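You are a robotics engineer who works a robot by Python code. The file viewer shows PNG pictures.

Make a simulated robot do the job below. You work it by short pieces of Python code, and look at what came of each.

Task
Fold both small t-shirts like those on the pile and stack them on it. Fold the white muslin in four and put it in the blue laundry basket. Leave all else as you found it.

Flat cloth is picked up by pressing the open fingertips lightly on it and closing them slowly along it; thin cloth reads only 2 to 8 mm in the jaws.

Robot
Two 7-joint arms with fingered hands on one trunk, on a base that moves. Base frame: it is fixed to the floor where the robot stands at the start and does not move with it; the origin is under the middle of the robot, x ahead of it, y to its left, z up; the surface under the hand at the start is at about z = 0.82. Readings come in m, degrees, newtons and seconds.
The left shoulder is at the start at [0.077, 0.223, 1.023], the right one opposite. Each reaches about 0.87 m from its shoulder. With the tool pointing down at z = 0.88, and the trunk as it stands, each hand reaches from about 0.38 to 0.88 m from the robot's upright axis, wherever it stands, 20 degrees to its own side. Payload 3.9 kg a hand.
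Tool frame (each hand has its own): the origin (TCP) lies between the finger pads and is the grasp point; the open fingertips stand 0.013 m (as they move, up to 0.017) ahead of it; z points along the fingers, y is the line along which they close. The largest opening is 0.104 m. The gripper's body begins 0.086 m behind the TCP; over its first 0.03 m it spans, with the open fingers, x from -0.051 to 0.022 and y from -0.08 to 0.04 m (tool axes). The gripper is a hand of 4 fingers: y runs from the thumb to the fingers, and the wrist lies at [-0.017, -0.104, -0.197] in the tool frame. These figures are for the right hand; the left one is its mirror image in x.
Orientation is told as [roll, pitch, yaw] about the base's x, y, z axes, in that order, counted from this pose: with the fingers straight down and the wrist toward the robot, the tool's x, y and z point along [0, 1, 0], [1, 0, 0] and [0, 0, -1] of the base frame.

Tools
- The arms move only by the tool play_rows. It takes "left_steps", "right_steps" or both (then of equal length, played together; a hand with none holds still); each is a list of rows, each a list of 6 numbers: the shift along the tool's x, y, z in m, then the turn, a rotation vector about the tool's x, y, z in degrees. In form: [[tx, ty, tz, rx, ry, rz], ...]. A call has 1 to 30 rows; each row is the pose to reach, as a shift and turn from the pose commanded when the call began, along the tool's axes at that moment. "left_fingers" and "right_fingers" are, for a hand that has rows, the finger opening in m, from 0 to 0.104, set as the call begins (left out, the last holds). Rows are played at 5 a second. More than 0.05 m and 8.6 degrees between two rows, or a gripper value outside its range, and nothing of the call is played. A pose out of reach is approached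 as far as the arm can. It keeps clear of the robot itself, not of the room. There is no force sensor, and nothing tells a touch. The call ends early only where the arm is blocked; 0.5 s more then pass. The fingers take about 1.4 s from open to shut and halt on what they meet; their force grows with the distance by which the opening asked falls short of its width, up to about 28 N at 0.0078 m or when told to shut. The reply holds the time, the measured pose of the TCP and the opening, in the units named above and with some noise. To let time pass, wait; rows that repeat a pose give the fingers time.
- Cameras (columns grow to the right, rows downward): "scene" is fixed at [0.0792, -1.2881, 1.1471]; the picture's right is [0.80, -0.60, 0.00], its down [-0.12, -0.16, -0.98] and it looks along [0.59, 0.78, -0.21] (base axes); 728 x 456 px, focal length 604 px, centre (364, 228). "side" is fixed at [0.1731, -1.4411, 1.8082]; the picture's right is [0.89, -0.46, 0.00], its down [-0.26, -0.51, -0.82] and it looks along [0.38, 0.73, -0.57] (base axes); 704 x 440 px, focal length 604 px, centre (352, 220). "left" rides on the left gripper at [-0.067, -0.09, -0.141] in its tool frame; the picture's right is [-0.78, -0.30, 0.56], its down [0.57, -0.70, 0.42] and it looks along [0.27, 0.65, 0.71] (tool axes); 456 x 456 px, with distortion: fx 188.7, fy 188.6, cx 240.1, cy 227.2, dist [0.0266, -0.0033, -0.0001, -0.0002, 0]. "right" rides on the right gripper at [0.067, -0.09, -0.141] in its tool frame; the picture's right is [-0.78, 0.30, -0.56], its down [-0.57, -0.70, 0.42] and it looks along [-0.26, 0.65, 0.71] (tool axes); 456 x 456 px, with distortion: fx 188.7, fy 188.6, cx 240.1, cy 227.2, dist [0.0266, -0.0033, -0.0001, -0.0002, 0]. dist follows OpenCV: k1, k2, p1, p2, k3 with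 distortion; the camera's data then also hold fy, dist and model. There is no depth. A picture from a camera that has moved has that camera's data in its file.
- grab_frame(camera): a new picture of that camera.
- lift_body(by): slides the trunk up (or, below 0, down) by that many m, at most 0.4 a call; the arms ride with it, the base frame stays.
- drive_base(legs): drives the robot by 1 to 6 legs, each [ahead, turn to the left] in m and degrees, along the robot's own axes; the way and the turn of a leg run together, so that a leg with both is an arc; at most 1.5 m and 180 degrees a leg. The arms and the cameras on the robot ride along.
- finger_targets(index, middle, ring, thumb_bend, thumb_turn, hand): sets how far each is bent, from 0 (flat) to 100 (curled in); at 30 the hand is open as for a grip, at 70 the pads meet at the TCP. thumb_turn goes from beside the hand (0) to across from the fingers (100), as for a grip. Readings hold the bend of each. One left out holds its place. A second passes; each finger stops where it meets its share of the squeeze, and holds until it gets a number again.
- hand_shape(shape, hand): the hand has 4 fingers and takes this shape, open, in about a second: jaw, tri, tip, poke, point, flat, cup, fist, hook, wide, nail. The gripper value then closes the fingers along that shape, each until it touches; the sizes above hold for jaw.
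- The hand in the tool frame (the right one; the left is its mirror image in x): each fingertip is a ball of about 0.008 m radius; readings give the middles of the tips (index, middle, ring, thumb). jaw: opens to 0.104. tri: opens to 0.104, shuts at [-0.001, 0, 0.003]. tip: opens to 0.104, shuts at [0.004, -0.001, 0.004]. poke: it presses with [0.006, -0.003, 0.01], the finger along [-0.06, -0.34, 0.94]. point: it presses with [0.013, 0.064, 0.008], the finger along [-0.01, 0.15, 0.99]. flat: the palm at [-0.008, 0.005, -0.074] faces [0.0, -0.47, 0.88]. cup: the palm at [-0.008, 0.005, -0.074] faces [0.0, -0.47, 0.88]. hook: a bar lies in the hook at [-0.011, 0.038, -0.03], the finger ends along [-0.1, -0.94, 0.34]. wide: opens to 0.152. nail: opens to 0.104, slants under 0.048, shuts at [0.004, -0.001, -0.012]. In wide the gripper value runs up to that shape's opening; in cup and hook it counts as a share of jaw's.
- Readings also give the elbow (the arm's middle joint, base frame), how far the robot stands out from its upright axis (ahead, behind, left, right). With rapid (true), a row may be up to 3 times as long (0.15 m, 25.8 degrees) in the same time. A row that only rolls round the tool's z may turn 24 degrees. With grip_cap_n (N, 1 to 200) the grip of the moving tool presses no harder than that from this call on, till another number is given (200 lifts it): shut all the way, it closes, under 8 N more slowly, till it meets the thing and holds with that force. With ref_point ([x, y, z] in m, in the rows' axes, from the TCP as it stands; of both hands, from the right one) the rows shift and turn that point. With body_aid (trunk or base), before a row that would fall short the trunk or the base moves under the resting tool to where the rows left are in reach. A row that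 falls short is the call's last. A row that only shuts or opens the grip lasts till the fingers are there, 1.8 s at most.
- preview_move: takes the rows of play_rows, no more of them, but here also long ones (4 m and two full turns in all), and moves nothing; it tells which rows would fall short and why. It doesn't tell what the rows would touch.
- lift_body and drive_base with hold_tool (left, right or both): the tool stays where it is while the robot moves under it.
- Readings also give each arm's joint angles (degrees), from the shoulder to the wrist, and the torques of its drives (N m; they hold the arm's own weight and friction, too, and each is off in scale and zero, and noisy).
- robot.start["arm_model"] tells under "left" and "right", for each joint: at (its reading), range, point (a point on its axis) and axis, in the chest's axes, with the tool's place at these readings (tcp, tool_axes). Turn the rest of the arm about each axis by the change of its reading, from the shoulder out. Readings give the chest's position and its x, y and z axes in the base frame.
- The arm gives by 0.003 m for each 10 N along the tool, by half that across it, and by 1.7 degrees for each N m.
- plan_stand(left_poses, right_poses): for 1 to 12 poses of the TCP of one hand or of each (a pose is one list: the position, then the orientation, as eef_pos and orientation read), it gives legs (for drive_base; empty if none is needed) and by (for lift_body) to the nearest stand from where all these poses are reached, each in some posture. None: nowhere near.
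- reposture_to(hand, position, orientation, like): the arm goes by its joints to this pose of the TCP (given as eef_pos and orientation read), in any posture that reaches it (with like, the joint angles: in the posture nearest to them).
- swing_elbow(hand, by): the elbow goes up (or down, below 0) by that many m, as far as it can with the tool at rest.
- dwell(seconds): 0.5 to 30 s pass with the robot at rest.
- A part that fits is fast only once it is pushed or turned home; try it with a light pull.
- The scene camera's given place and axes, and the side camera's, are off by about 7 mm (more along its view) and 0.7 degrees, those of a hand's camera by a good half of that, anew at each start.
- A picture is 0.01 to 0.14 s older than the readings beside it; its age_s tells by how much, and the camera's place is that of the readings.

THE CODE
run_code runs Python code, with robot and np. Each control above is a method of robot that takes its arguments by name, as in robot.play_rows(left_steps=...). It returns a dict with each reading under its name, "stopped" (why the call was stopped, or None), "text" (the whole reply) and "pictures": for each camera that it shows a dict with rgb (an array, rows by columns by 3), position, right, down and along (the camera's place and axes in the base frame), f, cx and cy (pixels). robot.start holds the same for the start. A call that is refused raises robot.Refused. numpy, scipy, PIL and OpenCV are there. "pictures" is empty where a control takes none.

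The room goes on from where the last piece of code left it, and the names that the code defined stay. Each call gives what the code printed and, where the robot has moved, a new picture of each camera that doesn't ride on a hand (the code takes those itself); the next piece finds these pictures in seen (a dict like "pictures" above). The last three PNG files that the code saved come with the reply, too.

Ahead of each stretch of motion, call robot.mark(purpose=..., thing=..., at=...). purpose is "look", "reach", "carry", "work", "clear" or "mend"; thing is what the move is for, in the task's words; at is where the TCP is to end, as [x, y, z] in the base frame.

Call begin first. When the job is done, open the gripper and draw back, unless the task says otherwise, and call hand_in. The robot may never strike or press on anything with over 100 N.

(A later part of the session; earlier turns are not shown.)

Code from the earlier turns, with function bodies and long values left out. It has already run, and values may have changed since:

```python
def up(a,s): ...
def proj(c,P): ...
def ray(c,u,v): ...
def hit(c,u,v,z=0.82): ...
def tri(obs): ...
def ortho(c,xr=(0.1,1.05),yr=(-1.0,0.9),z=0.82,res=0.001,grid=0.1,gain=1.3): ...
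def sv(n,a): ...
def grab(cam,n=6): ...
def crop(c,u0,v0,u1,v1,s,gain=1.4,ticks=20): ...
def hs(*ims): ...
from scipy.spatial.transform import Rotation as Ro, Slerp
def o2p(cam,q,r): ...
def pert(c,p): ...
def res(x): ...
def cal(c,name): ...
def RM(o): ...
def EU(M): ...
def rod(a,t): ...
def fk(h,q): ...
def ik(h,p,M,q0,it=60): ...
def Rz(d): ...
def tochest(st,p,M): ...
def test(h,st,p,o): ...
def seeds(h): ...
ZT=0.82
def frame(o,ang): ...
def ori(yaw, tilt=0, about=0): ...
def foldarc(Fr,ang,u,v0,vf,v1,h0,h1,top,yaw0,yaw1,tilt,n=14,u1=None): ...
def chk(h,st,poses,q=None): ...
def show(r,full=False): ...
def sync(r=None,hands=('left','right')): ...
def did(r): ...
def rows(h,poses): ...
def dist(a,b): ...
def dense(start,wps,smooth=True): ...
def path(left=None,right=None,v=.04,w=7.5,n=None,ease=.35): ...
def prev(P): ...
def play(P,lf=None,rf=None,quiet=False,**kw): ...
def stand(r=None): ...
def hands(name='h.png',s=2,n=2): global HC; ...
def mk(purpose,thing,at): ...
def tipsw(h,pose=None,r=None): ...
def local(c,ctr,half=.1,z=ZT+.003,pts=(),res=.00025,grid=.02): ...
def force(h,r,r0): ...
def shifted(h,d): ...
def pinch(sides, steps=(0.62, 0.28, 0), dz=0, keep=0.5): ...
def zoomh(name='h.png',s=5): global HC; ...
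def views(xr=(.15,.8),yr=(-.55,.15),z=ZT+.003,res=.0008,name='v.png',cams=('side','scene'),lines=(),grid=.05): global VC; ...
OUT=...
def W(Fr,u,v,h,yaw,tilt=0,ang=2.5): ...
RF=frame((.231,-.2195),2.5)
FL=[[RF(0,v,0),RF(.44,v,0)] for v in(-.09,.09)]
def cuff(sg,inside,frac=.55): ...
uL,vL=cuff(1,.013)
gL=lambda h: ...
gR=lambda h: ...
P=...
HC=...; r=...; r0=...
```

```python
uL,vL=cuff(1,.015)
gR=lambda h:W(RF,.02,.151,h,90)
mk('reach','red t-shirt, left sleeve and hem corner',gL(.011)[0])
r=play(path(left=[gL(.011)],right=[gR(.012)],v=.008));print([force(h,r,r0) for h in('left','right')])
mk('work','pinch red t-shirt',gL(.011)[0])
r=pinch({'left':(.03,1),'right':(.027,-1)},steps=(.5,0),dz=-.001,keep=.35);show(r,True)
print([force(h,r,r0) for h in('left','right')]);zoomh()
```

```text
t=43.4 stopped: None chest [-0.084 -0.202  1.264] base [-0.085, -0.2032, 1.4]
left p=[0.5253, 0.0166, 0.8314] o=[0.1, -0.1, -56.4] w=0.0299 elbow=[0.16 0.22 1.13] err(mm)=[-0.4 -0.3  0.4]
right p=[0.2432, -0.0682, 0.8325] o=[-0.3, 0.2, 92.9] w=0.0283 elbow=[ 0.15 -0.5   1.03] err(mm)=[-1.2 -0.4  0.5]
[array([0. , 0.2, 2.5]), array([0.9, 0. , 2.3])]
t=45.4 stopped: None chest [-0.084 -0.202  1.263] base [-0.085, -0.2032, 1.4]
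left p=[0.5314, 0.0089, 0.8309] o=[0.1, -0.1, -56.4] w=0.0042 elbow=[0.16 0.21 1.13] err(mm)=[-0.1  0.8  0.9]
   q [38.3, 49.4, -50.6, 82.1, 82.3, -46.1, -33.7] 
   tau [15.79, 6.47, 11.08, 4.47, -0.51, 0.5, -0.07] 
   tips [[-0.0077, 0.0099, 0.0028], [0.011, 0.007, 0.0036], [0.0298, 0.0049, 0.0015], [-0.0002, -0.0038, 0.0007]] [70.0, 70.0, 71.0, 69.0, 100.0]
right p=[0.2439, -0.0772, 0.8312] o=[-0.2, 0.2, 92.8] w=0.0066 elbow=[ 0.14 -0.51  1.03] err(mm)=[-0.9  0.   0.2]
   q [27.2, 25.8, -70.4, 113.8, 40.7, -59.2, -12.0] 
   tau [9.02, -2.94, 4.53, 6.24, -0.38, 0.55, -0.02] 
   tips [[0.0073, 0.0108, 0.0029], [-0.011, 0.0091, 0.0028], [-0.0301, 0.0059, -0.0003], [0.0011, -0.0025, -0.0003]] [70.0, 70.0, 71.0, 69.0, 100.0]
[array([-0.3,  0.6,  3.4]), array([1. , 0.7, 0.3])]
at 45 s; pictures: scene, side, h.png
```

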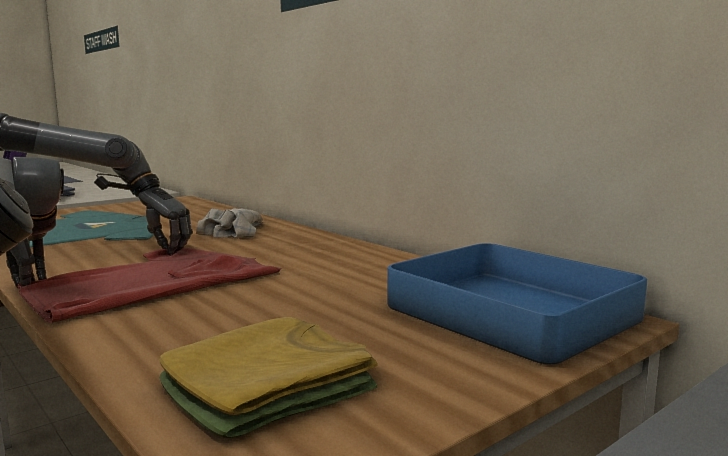

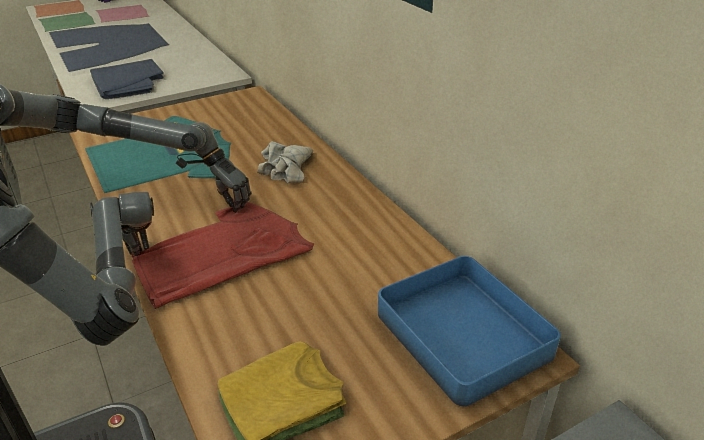

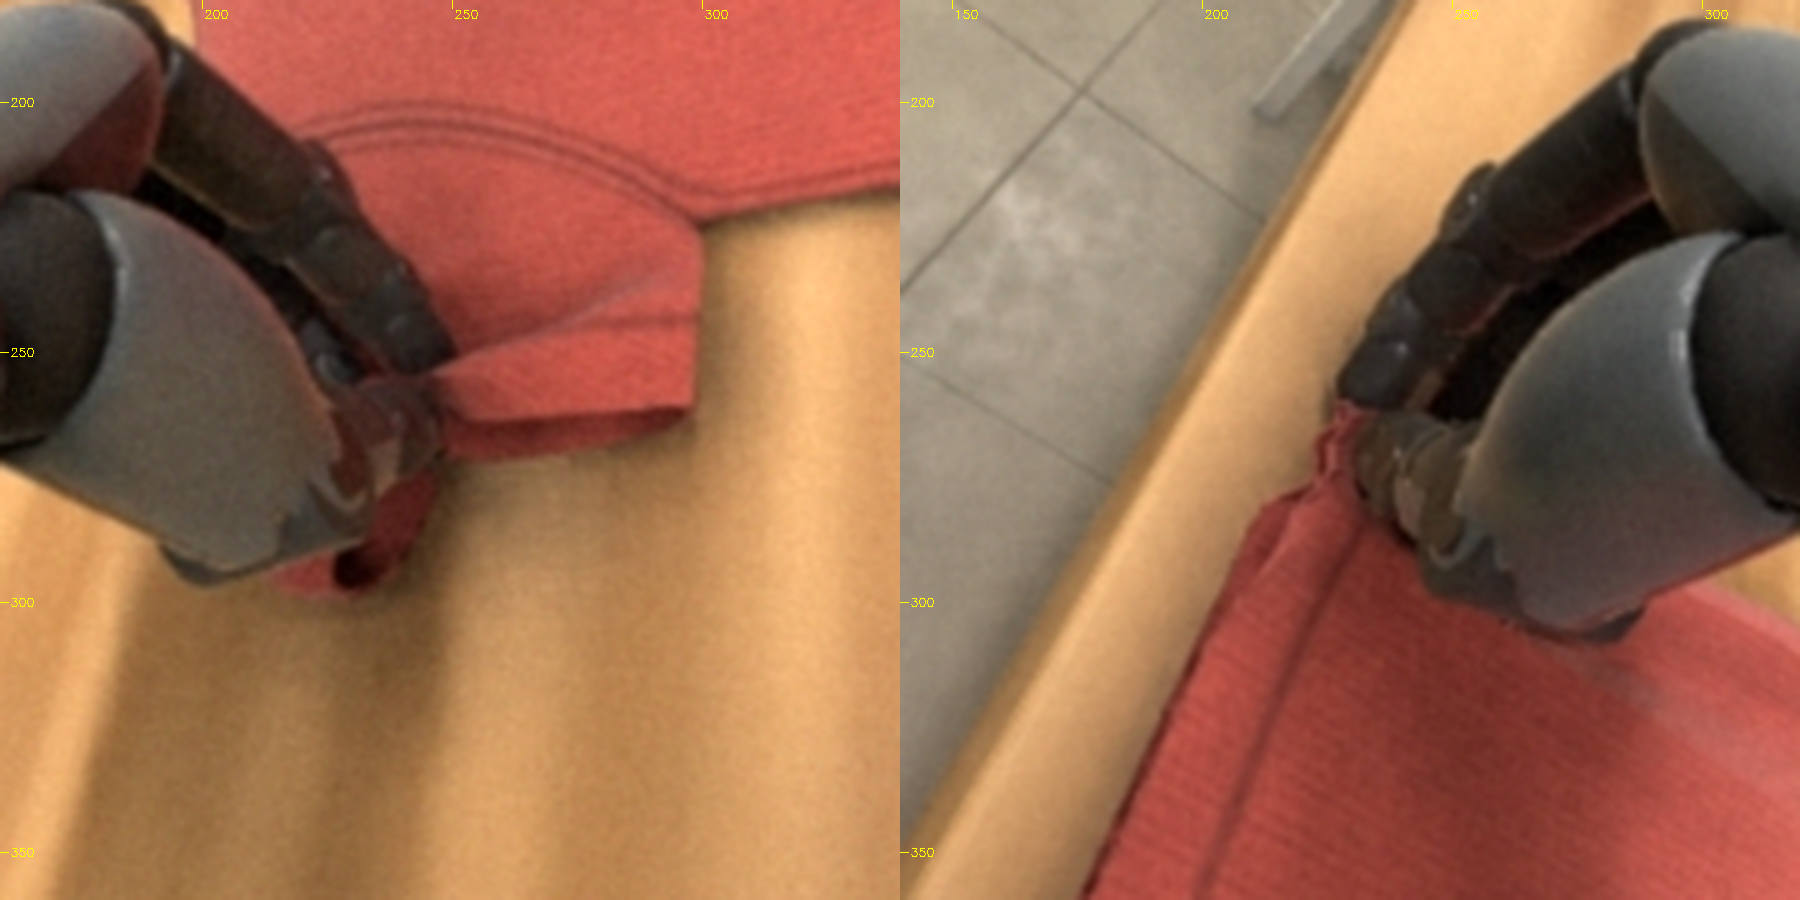

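```python
P=path(right=[W(RF,.02,.125,.032,90,5),W(RF,.02,.10,.041,90,11),W(RF,.02,.075,.034,90,17),W(RF,.02,.053,.023,90,22)],
       left=[W(RF,.31,.165,.055,-64,5),W(RF,.31,.103,.078,-71,11),W(RF,.31,.043,.062,-77,17),W(RF,.31,-.005,.038,-82,22)],v=.02)
r=prev(P)
if 'every row' in r['text']:
    mk('work','fold left side of red t-shirt',P['left'][-1][0])
    r=play(P)
    views(lines=[[RF(u,v,0) for u,v in OUT]]+FL,z=ZT+.01)
    sv('a.png',crop(VC['side'],120,190,330,310,8));hands()
```

```text
preview: every row is in reach
left fingertips at the last pose, as now bent (base frame): [[0.534, -0.219, 0.85], [0.553, -0.215, 0.853], [0.571, -0.208, 0.857], [0.54, -0.208, 0.859]]
right fingertips at the last pose, as now bent (base frame): [[0.239, -0.157, 0.843], [0.258, -0.157, 0.843], [0.277, -0.16, 0.844], [0.249, -0.169, 0.842]]
t=49.2 stopped: None chest [-0.083 -0.202  1.264] base [-0.085, -0.2032, 1.4]
left p=[0.5411, -0.2107, 0.8573] o=[3.3, 21.8, -78.7] w=0.0010 elbow=[0.26 0.02 1.15] err(mm)=[ 0.2  0.3 -0.7]
right p=[0.2483, -0.1661, 0.8428] o=[-0.1, -21.6, 92.8] w=0.0012 elbow=[ 0.09 -0.62  1.08] err(mm)=[-0.4 -0.4 -0.2]
at 49 s; pictures: scene, side, v.png, a.png, h.png
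```

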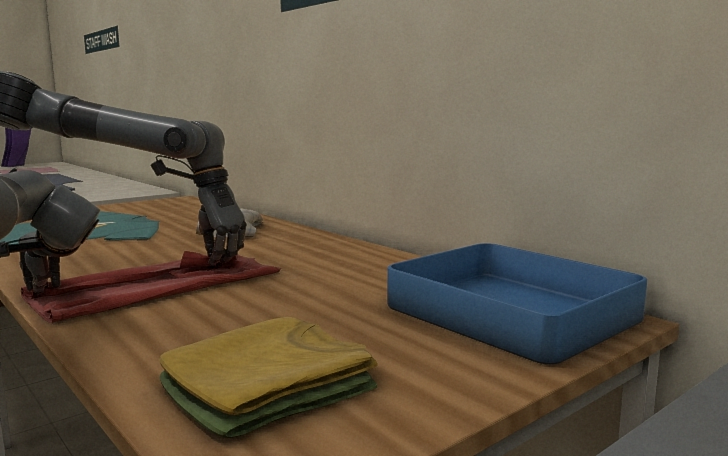

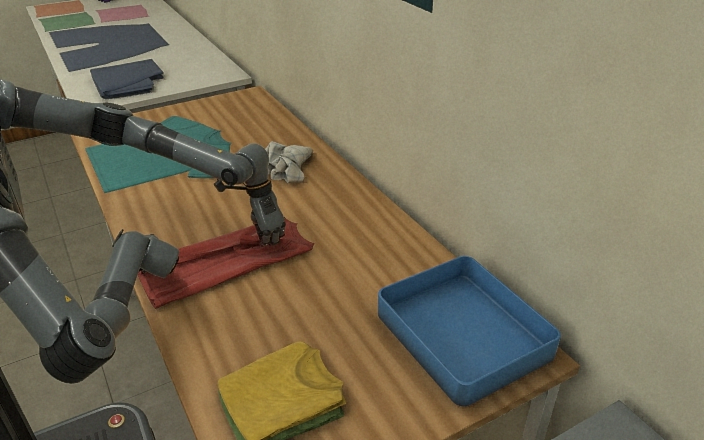

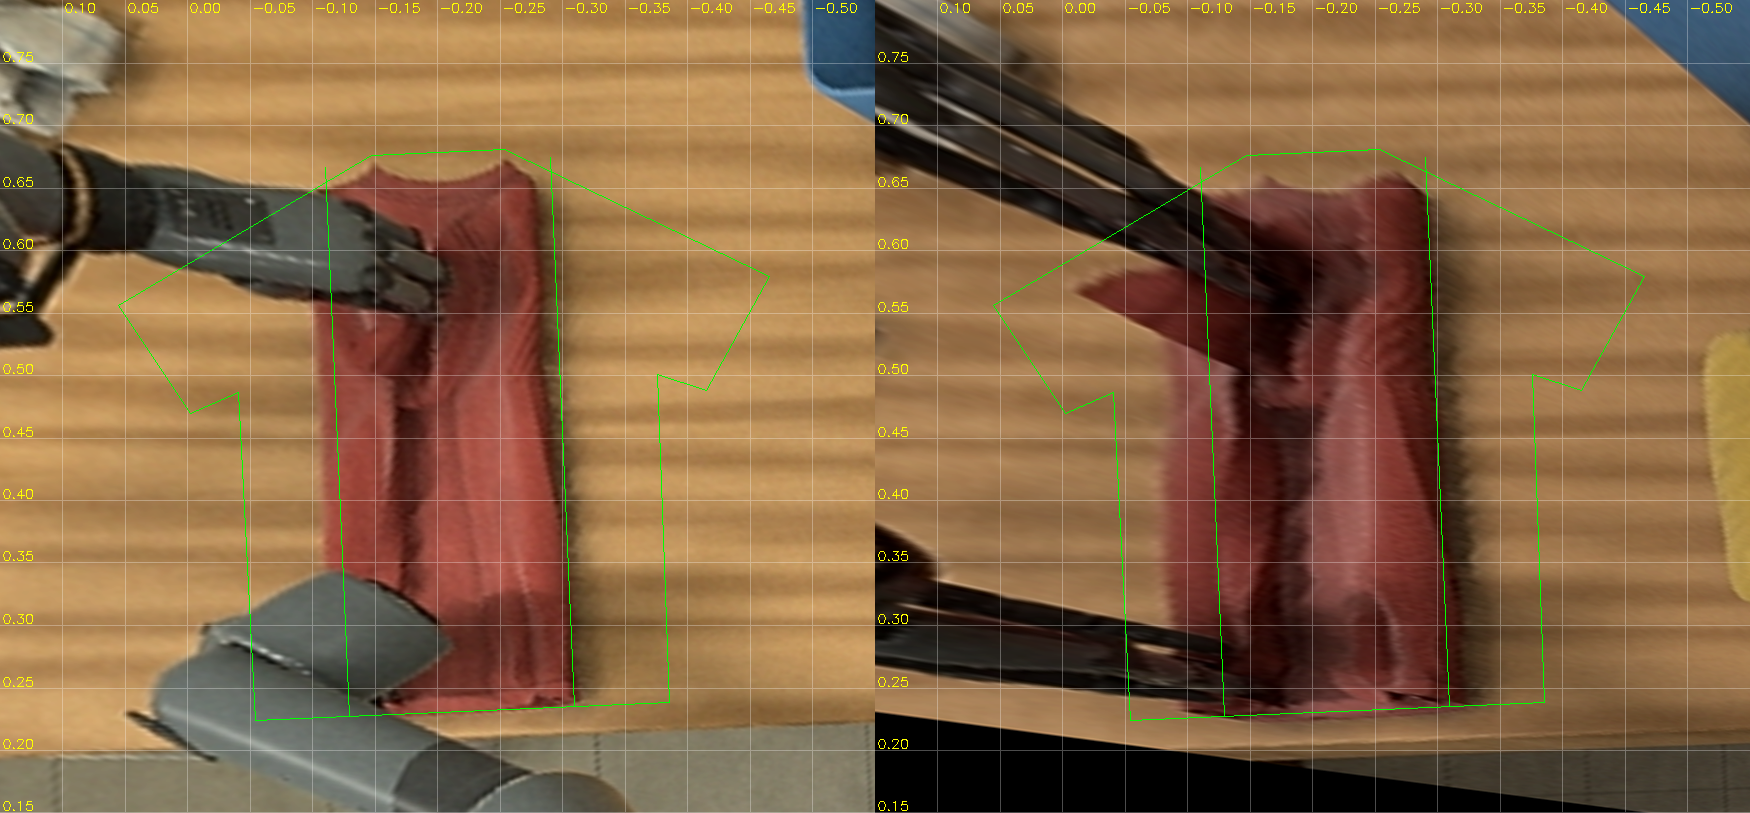

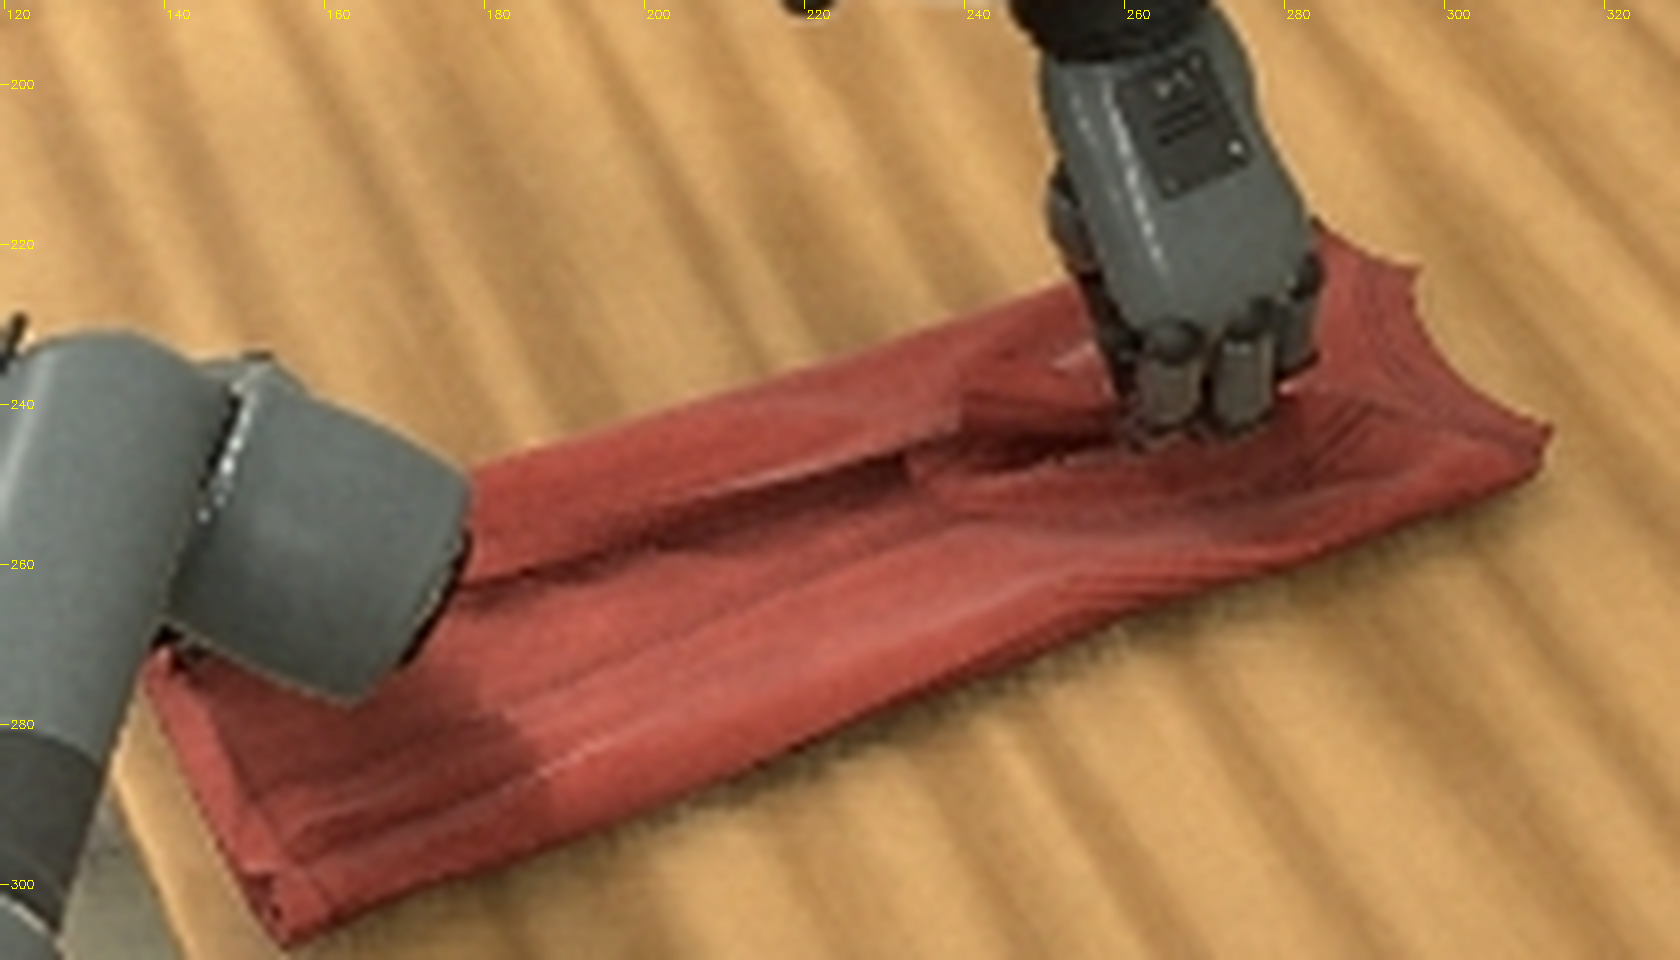

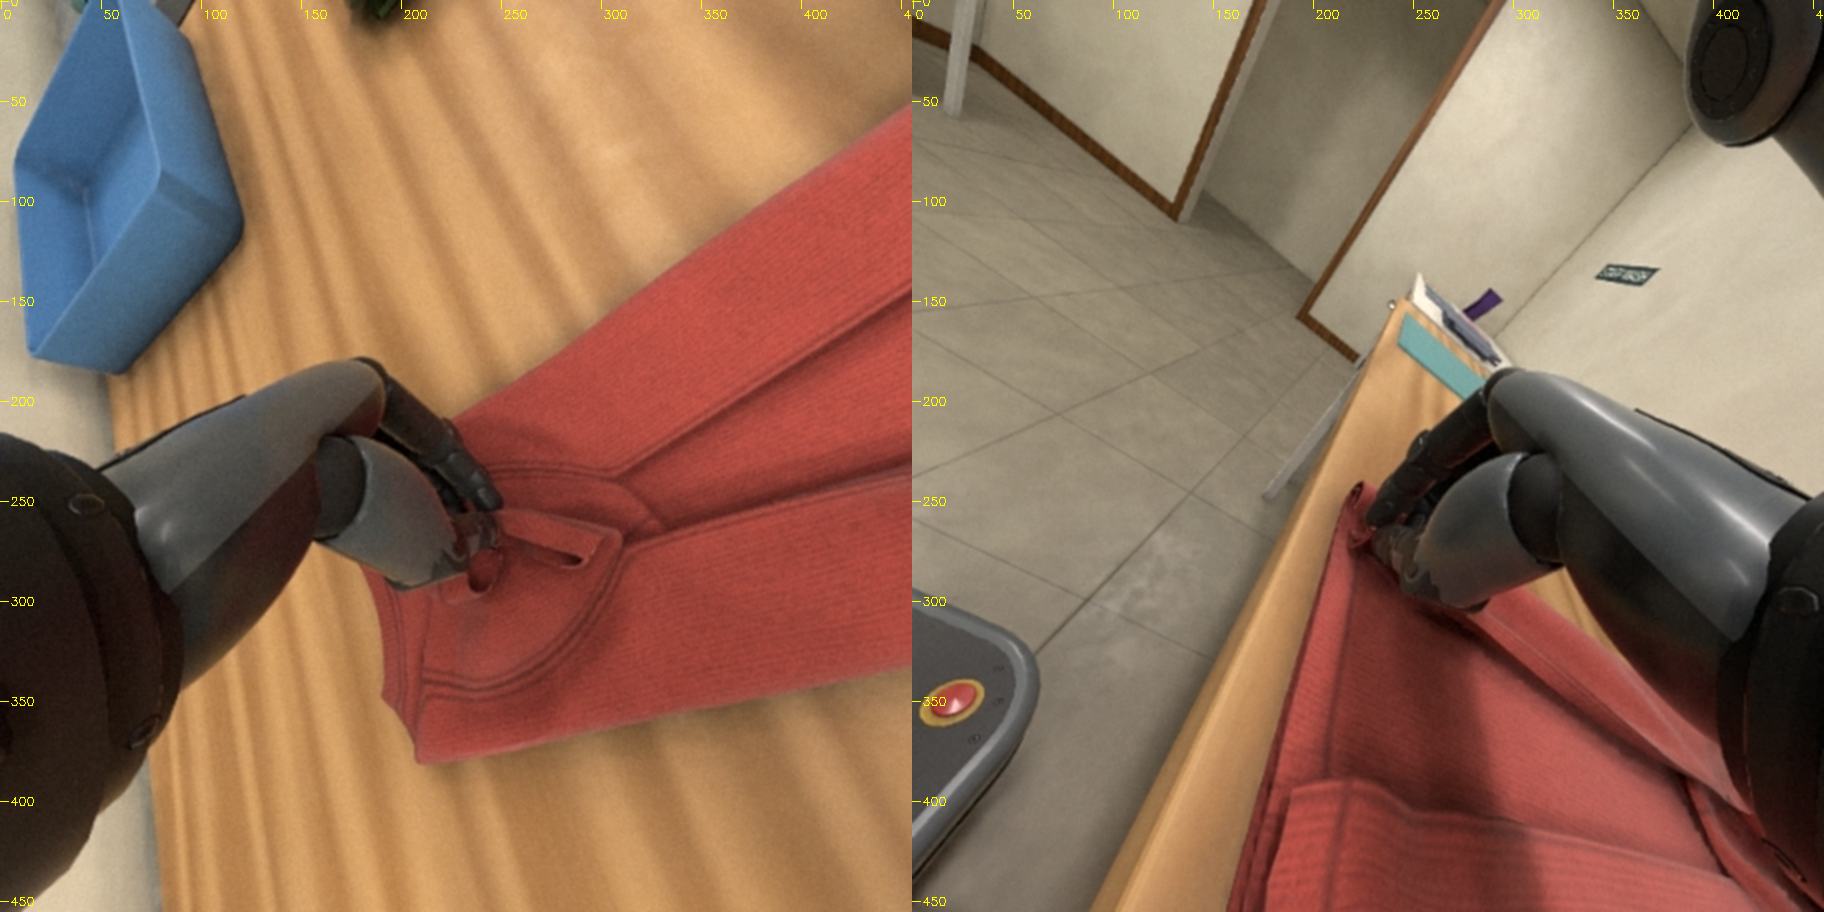

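```python
mk('work','fold left side of red t-shirt',RF(.31,-.015,.035))
r=play(path(right=[W(RF,.02,.036,.023,90,22)],left=[W(RF,.31,-.016,.035,-82,22)],v=.012),quiet=True)
mk('clear','red t-shirt, left flap',RF(.24,.03,.14))
P=path(right=[W(RF,.02,.018,.028,90,12),W(RF,.02,-.02,.029,90,2),W(RF,.025,-.04,.055,85,0),W(RF,.03,-.07,.10,60,0)],
       left=[W(RF,.31,-.04,.037,-82,12),W(RF,.305,-.085,.036,-82,2),W(RF,.30,-.09,.065,-78,0),W(RF,.22,.03,.14,-60,0)],v=.02)
r=play(P,lf=.036,rf=.032)
views(lines=FL,z=ZT+.01)
sv('a.png',crop(VC['scene'],0,200,330,350,5));hands()
```

```text
t=53.4 stopped: None chest [-0.084 -0.201  1.263] base [-0.085, -0.2031, 1.4]
left p=[0.4488, -0.1792, 0.9598] o=[0.1, -0.2, -57.6] w=0.0356 elbow=[0.19 0.19 1.14] err(mm)=[-0.7  0.7 -0.2]
right p=[0.2631, -0.2883, 0.9198] o=[-0.1, 0.3, 62.6] w=0.0322 elbow=[-0.07 -0.52  1.  ] err(mm)=[-0.9 -0.2 -0.2]
at 53 s; pictures: scene, side, v.png, a.png, h.png
```

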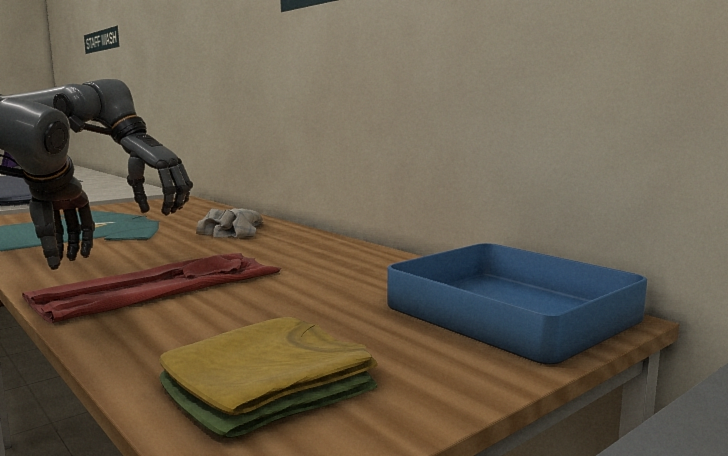

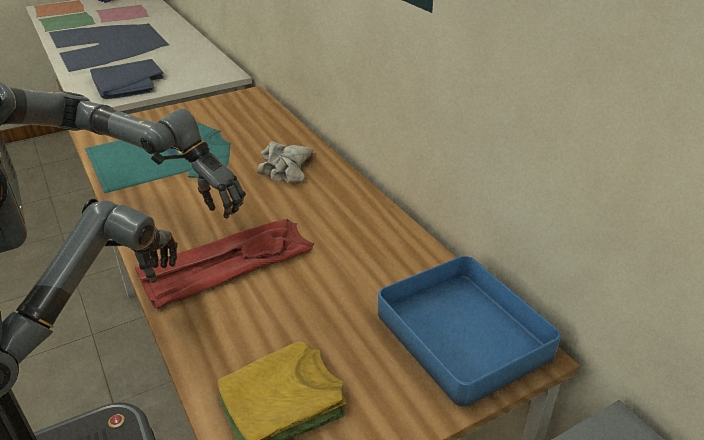

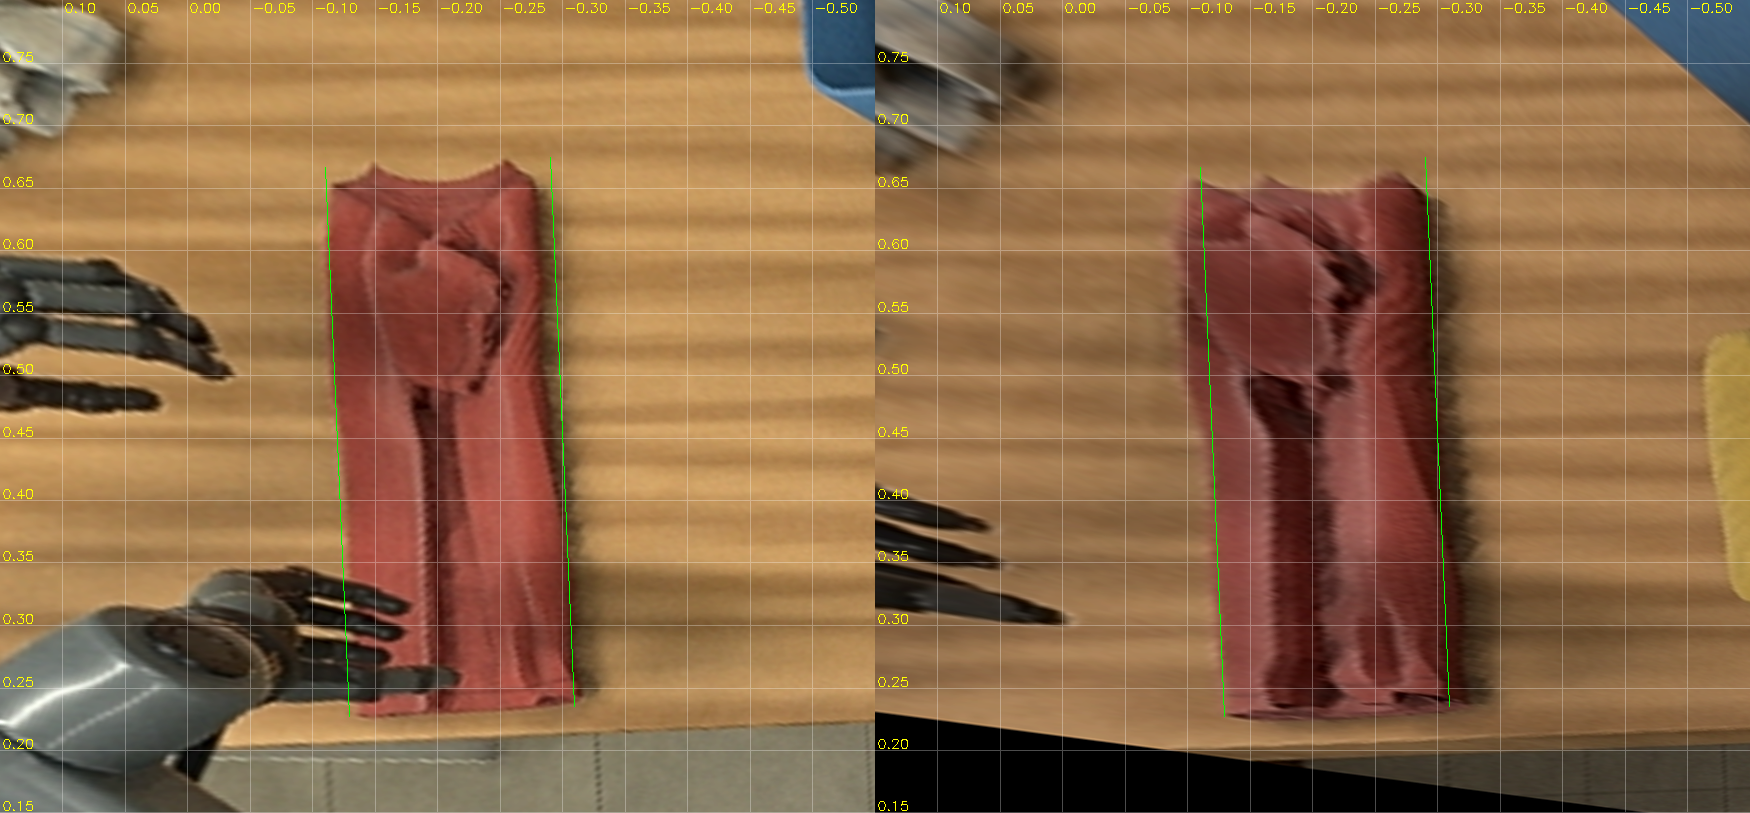

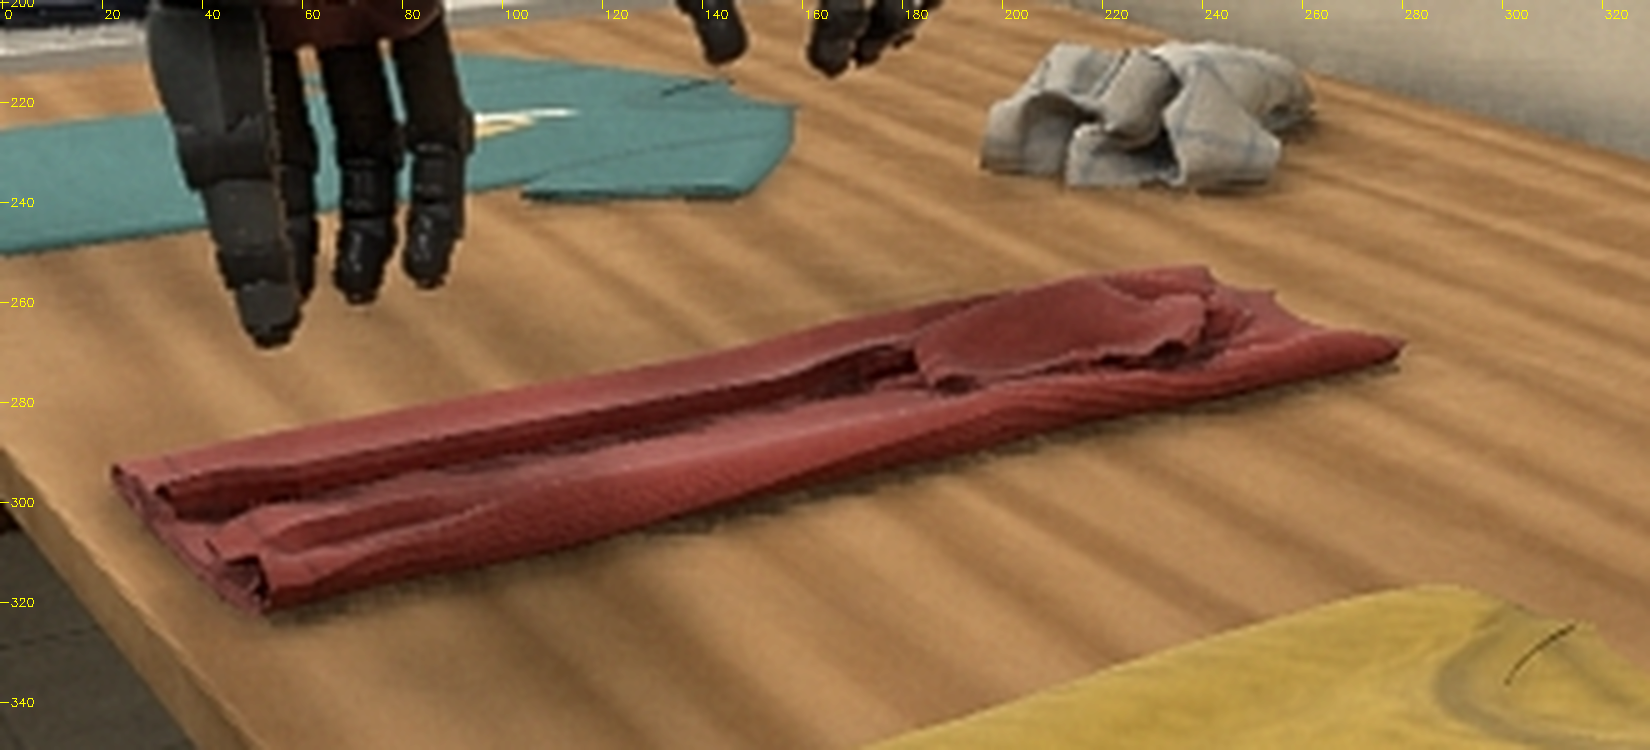

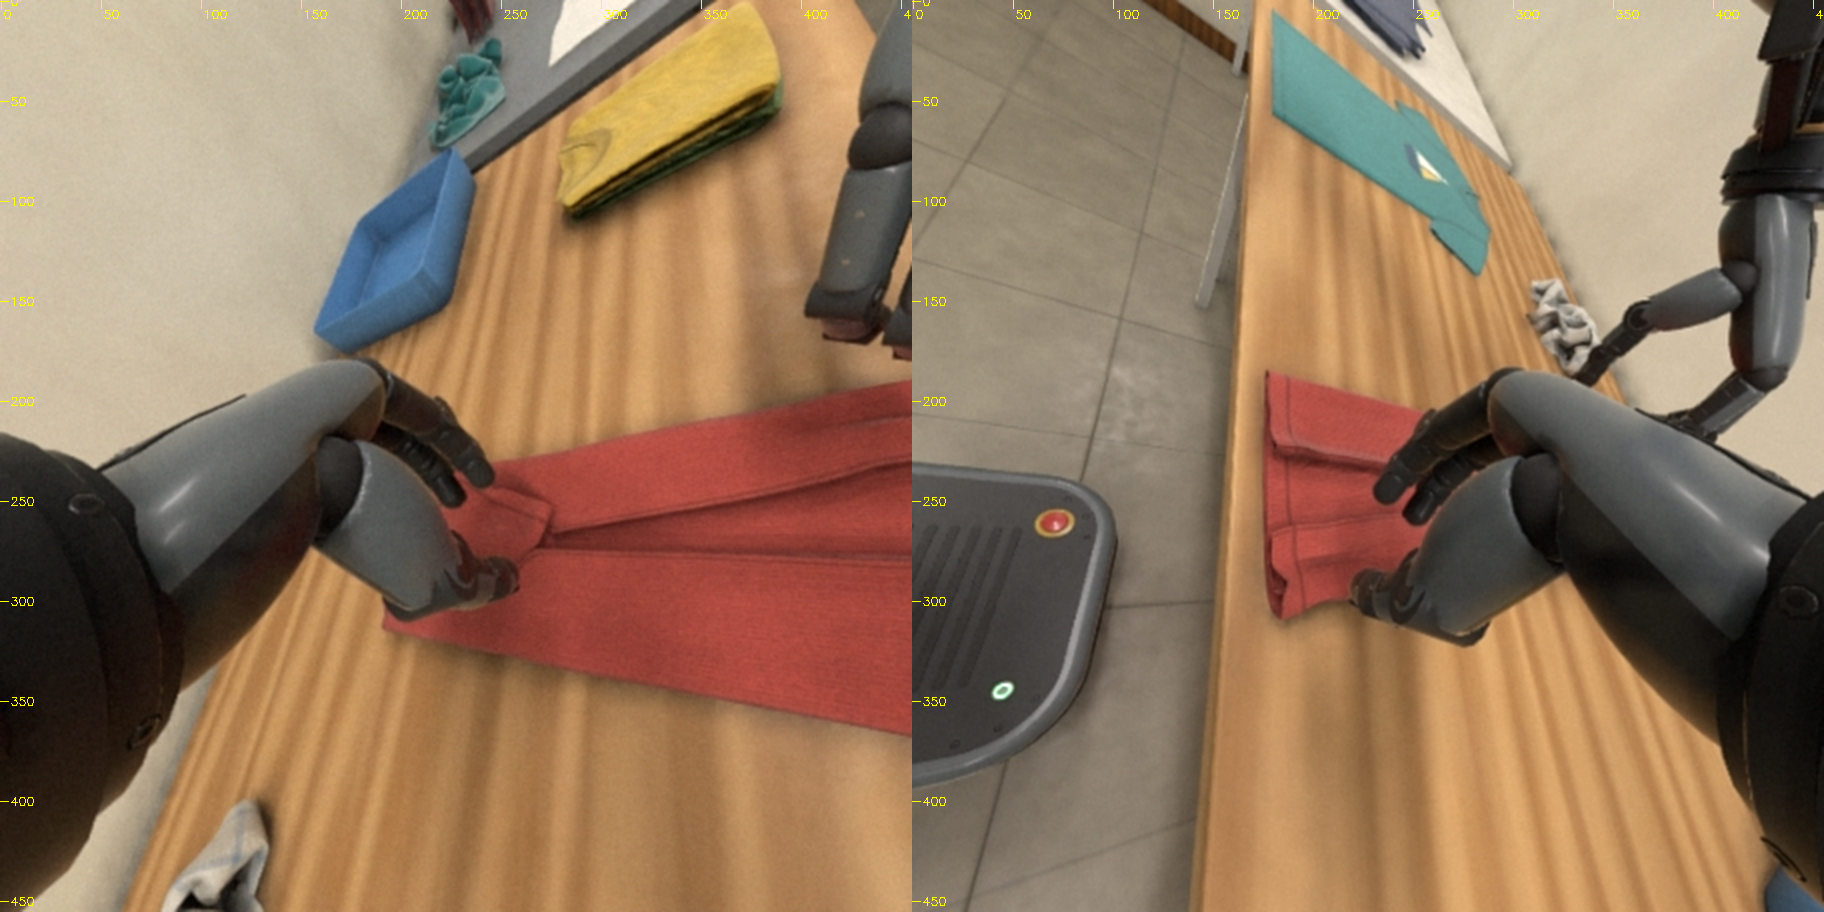

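```python
def WP(Fr,u,v,h,yaw,pitch=0,ang=2.5): return (Fr(u,v,h),ori(ang+yaw,pitch,ang+90))
gL=lambda h:WP(RF,.014,.062,h,-28); gR=lambda h:WP(RF,.015,-.068,h,28)
P=path(left=[WP(RF,.08,.075,.11,-40),gL(.045)],right=[WP(RF,.022,-.075,.075,42),gR(.045)],v=.03)
def half(sg,dv=0,t=20): return [WP(RF,u,sg*.059+dv+.006*u/.4,h,-sg*28,t*u/.4) for u,h in((.06,.05),(.13,.11),(.21,.14),(.30,.105),(.39,.048))]
print(half(1)[-1][1][:,2])
prev({'left':P['left']+[gL(.012)]+half(1,-.003),'right':P['right']+[gR(.012)]+half(-1,-.003)})
prev({'left':P['left']+[gL(.012)]+half(1,-.003,8),'right':P['right']+[gR(.012)]+half(-1,-.003,8)})
for st in [stand(),(-.084,-.2,1,1.2),(-.04,-.2,1,1.26)]:
  print(st,chk('left',st,[gL(.012)]+half(1)),chk('right',st,[gR(.012)]+half(-1)))
```

```text
[-0.33348915 -0.01456045 -0.94264149]
preview: every row is in reach
left fingertips at the last pose, as now bent (base frame): [[0.635, -0.16, 0.858], [0.643, -0.142, 0.855], [0.653, -0.123, 0.855], [0.594, -0.129, 0.873]]
right fingertips at the last pose, as now bent (base frame): [[0.636, -0.239, 0.858], [0.646, -0.256, 0.855], [0.657, -0.274, 0.855], [0.601, -0.271, 0.872]]
preview: every row is in reach
left fingertips at the last pose, as now bent (base frame): [[0.637, -0.16, 0.861], [0.645, -0.142, 0.86], [0.655, -0.123, 0.863], [0.593, -0.129, 0.868]]
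right fingertips at the last pose, as now bent (base frame): [[0.638, -0.239, 0.861], [0.648, -0.256, 0.86], [0.659, -0.274, 0.863], [0.601, -0.271, 0.868]]
(-0.0838, -0.2012, np.float64(1.1574487930988933), 1.2634) bad0 mg13/j4@1 ez1.01 bad0 mg9/j4@1 ez1.04
(-0.084, -0.2, 1, 1.2) bad0 mg5/j4@0 ez0.92 bad1 mg1/j4@0 ez0.94
(-0.04, -0.2, 1, 1.26) bad0 mg8/j4@1 ez0.99 bad0 mg4/j4@1 ez1.03
at 53 s; pictures: scene, side
```

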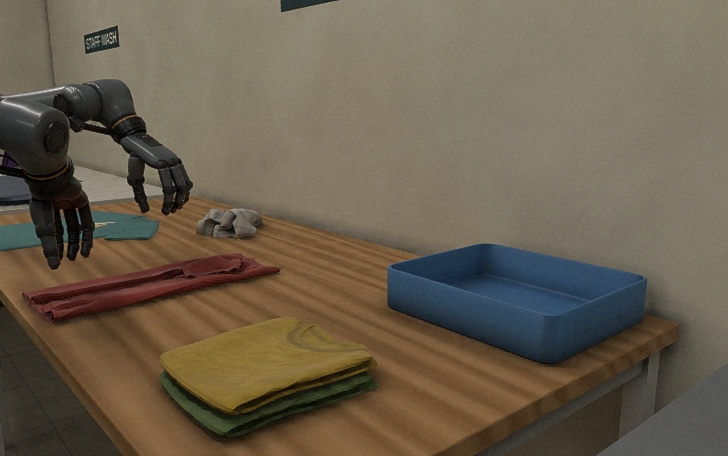

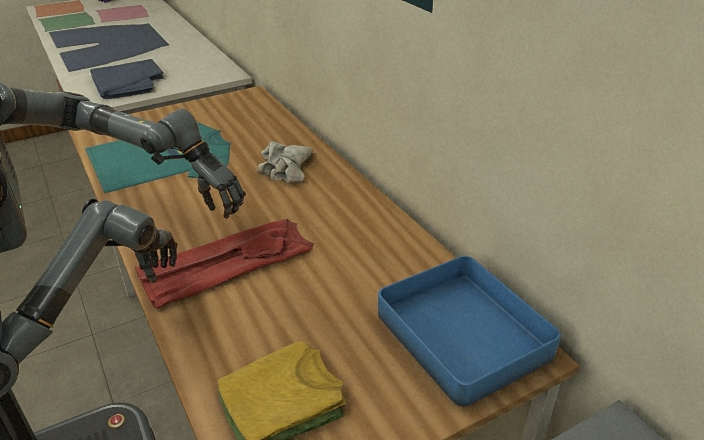

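```python
def aim(gL=None,gR=None,z=ZT+.006,name='a.png'):
    global HC
    HC={k:grab(k,2) for k in('left','right')}
    sv(name,hs(*[local(HC[h],g[0],z=z,pts=tipsw(h,g)) for h,g in(('left',gL),('right',gR)) if g is not None]))
mk('reach','hem of red t-shirt',gR(.045)[0])
r=play(P,lf=.036,rf=.036,quiet=True);r0=r;show(r,True);aim(gL(.012),gR(.012))
```

```text
t=55.8 stopped: None chest [-0.083 -0.202  1.264] base [-0.085, -0.2032, 1.4]
left p=[0.2418, -0.1565, 0.8648] o=[0.1, -0.1, -25.6] w=0.0356 elbow=[0.01 0.22 1.05] err(mm)=[-0.5  0.4 -0.2]
   q [4.4, 48.1, -69.2, 136.4, -10.6, -68.5, 55.9] 
   tau [5.73, 2.47, 5.63, 10.41, -1.54, 0.56, -0.09] 
   tips [[-0.01, 0.0258, 0.0032], [0.0111, 0.0261, 0.0044], [0.032, 0.0265, -0.0005], [-0.0005, -0.0271, 0.0031]] [56.0, 56.0, 56.0, 56.0, 100.0]
right p=[0.2483, -0.287, 0.8652] o=[0.1, 0.2, 30.7] w=0.0355 elbow=[-0.16 -0.47  1.02] err(mm)=[-0.7 -0.2  0.2]
   q [-33.3, 13.8, -37.6, 138.1, -6.0, -66.3, -2.1] 
   tau [0.52, -1.09, -0.92, 7.93, -0.47, 0.85, -0.04] 
   tips [[0.009, 0.0265, 0.0037], [-0.0112, 0.0265, 0.0043], [-0.0319, 0.026, -0.0005], [0.0002, -0.0266, 0.0025]] [56.0, 56.0, 56.0, 57.0, 100.0]
at 56 s; pictures: scene, side, a.png
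```

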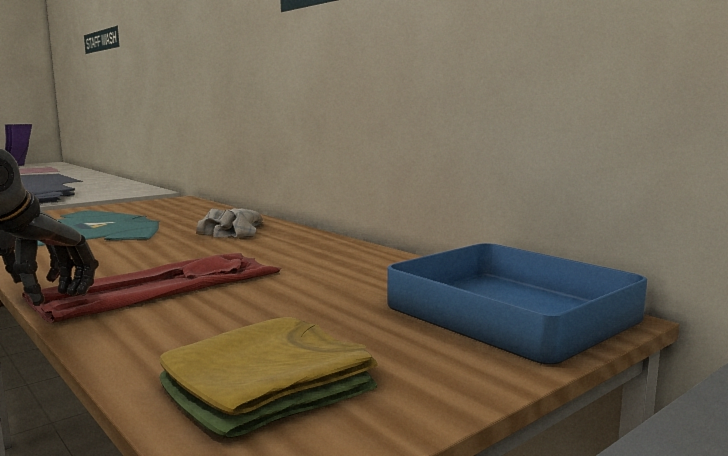

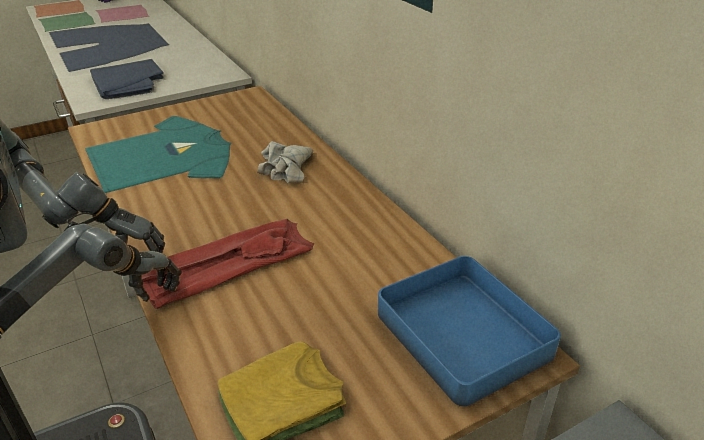

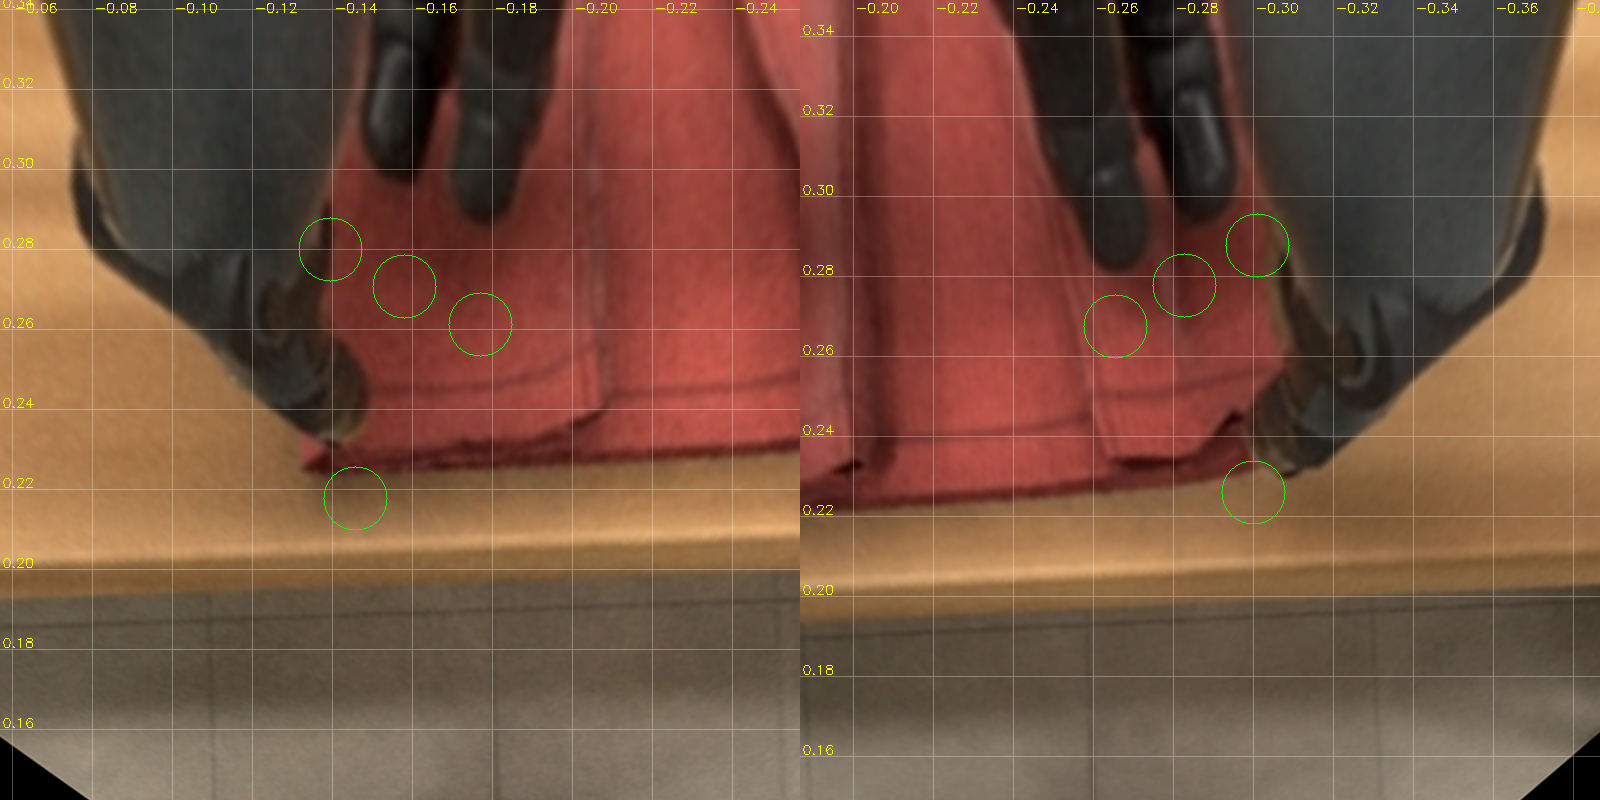

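```python
def tx(pose,d): return (pose[0],pose[1]@Ro.from_euler('x',d,degrees=True).as_matrix())
gL=lambda h:tx(WP(RF,.013,.060,h,-28),-4); gR=lambda h:tx(WP(RF,.013,-.066,h,28),-4)
mk('reach','hem of red t-shirt',gR(.012)[0])
r=play(path(left=[gL(.0115)],right=[gR(.012)],v=.009));print([force(h,r,r0) for h in('left','right')])
mk('work','pinch hem of red t-shirt',gR(.012)[0])
r=pinch({'left':(.036,1),'right':(.036,1)},steps=(.5,0),dz=-.001,keep=.35);show(r,True)
print([force(h,r,r0) for h in('left','right')]);zoomh()
```

```text
t=57.0 stopped: None chest [-0.085 -0.202  1.264] base [-0.085, -0.2032, 1.4]
left p=[0.2403, -0.1589, 0.8353] o=[0.3, -4.0, -25.6] w=0.0361 elbow=[-0.01  0.22  1.05] err(mm)=[-1.1  0.1  3.8]
right p=[0.2461, -0.2855, 0.8342] o=[0.0, -4.0, 30.7] w=0.0360 elbow=[-0.17 -0.47  1.03] err(mm)=[-0.8 -0.6  2.2]
[array([ 1.7,  1.8, 10.9]), array([-0.1, -0.3,  5.2])]
t=59.0 stopped: None chest [-0.085 -0.202  1.264] base [-0.085, -0.2032, 1.3]
left p=[0.2521, -0.1651, 0.8342] o=[0.1, -4.3, -25.6] w=0.0070 elbow=[0.   0.21 1.04] err(mm)=[-0.6 -0.7  3.7]
   q [2.3, 45.9, -69.7, 128.7, -17.9, -60.0, 58.8] 
   tau [3.34, 3.51, 2.8, 6.25, -0.25, -0.32, -0.14] 
   tips [[-0.0085, 0.0091, 0.0027], [0.0107, 0.0089, 0.0027], [0.0302, 0.0058, 0.0008], [0.0007, -0.0086, -0.0001]] [70.0, 70.0, 70.0, 66.0, 100.0]
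right p=[0.2561, -0.2787, 0.8338] o=[0.0, -4.1, 30.7] w=0.0077 elbow=[-0.16 -0.47  1.02] err(mm)=[-1.6 -0.2  2.8]
   q [-34.6, 14.0, -37.0, 132.0, -5.6, -54.9, -2.4] 
   tau [-0.63, -1.22, -1.22, 5.17, -0.3, 0.35, -0.01] 
   tips [[0.0077, 0.0101, 0.0034], [-0.0112, 0.01, 0.0031], [-0.0301, 0.0058, -0.0009], [0.0009, -0.0052, -0.0004]] [70.0, 69.0, 70.0, 67.0, 100.0]
[array([0.7, 0.2, 9.9]), array([-1.2, -0.9,  6.2])]
at 59 s; pictures: scene, side, h.png
```

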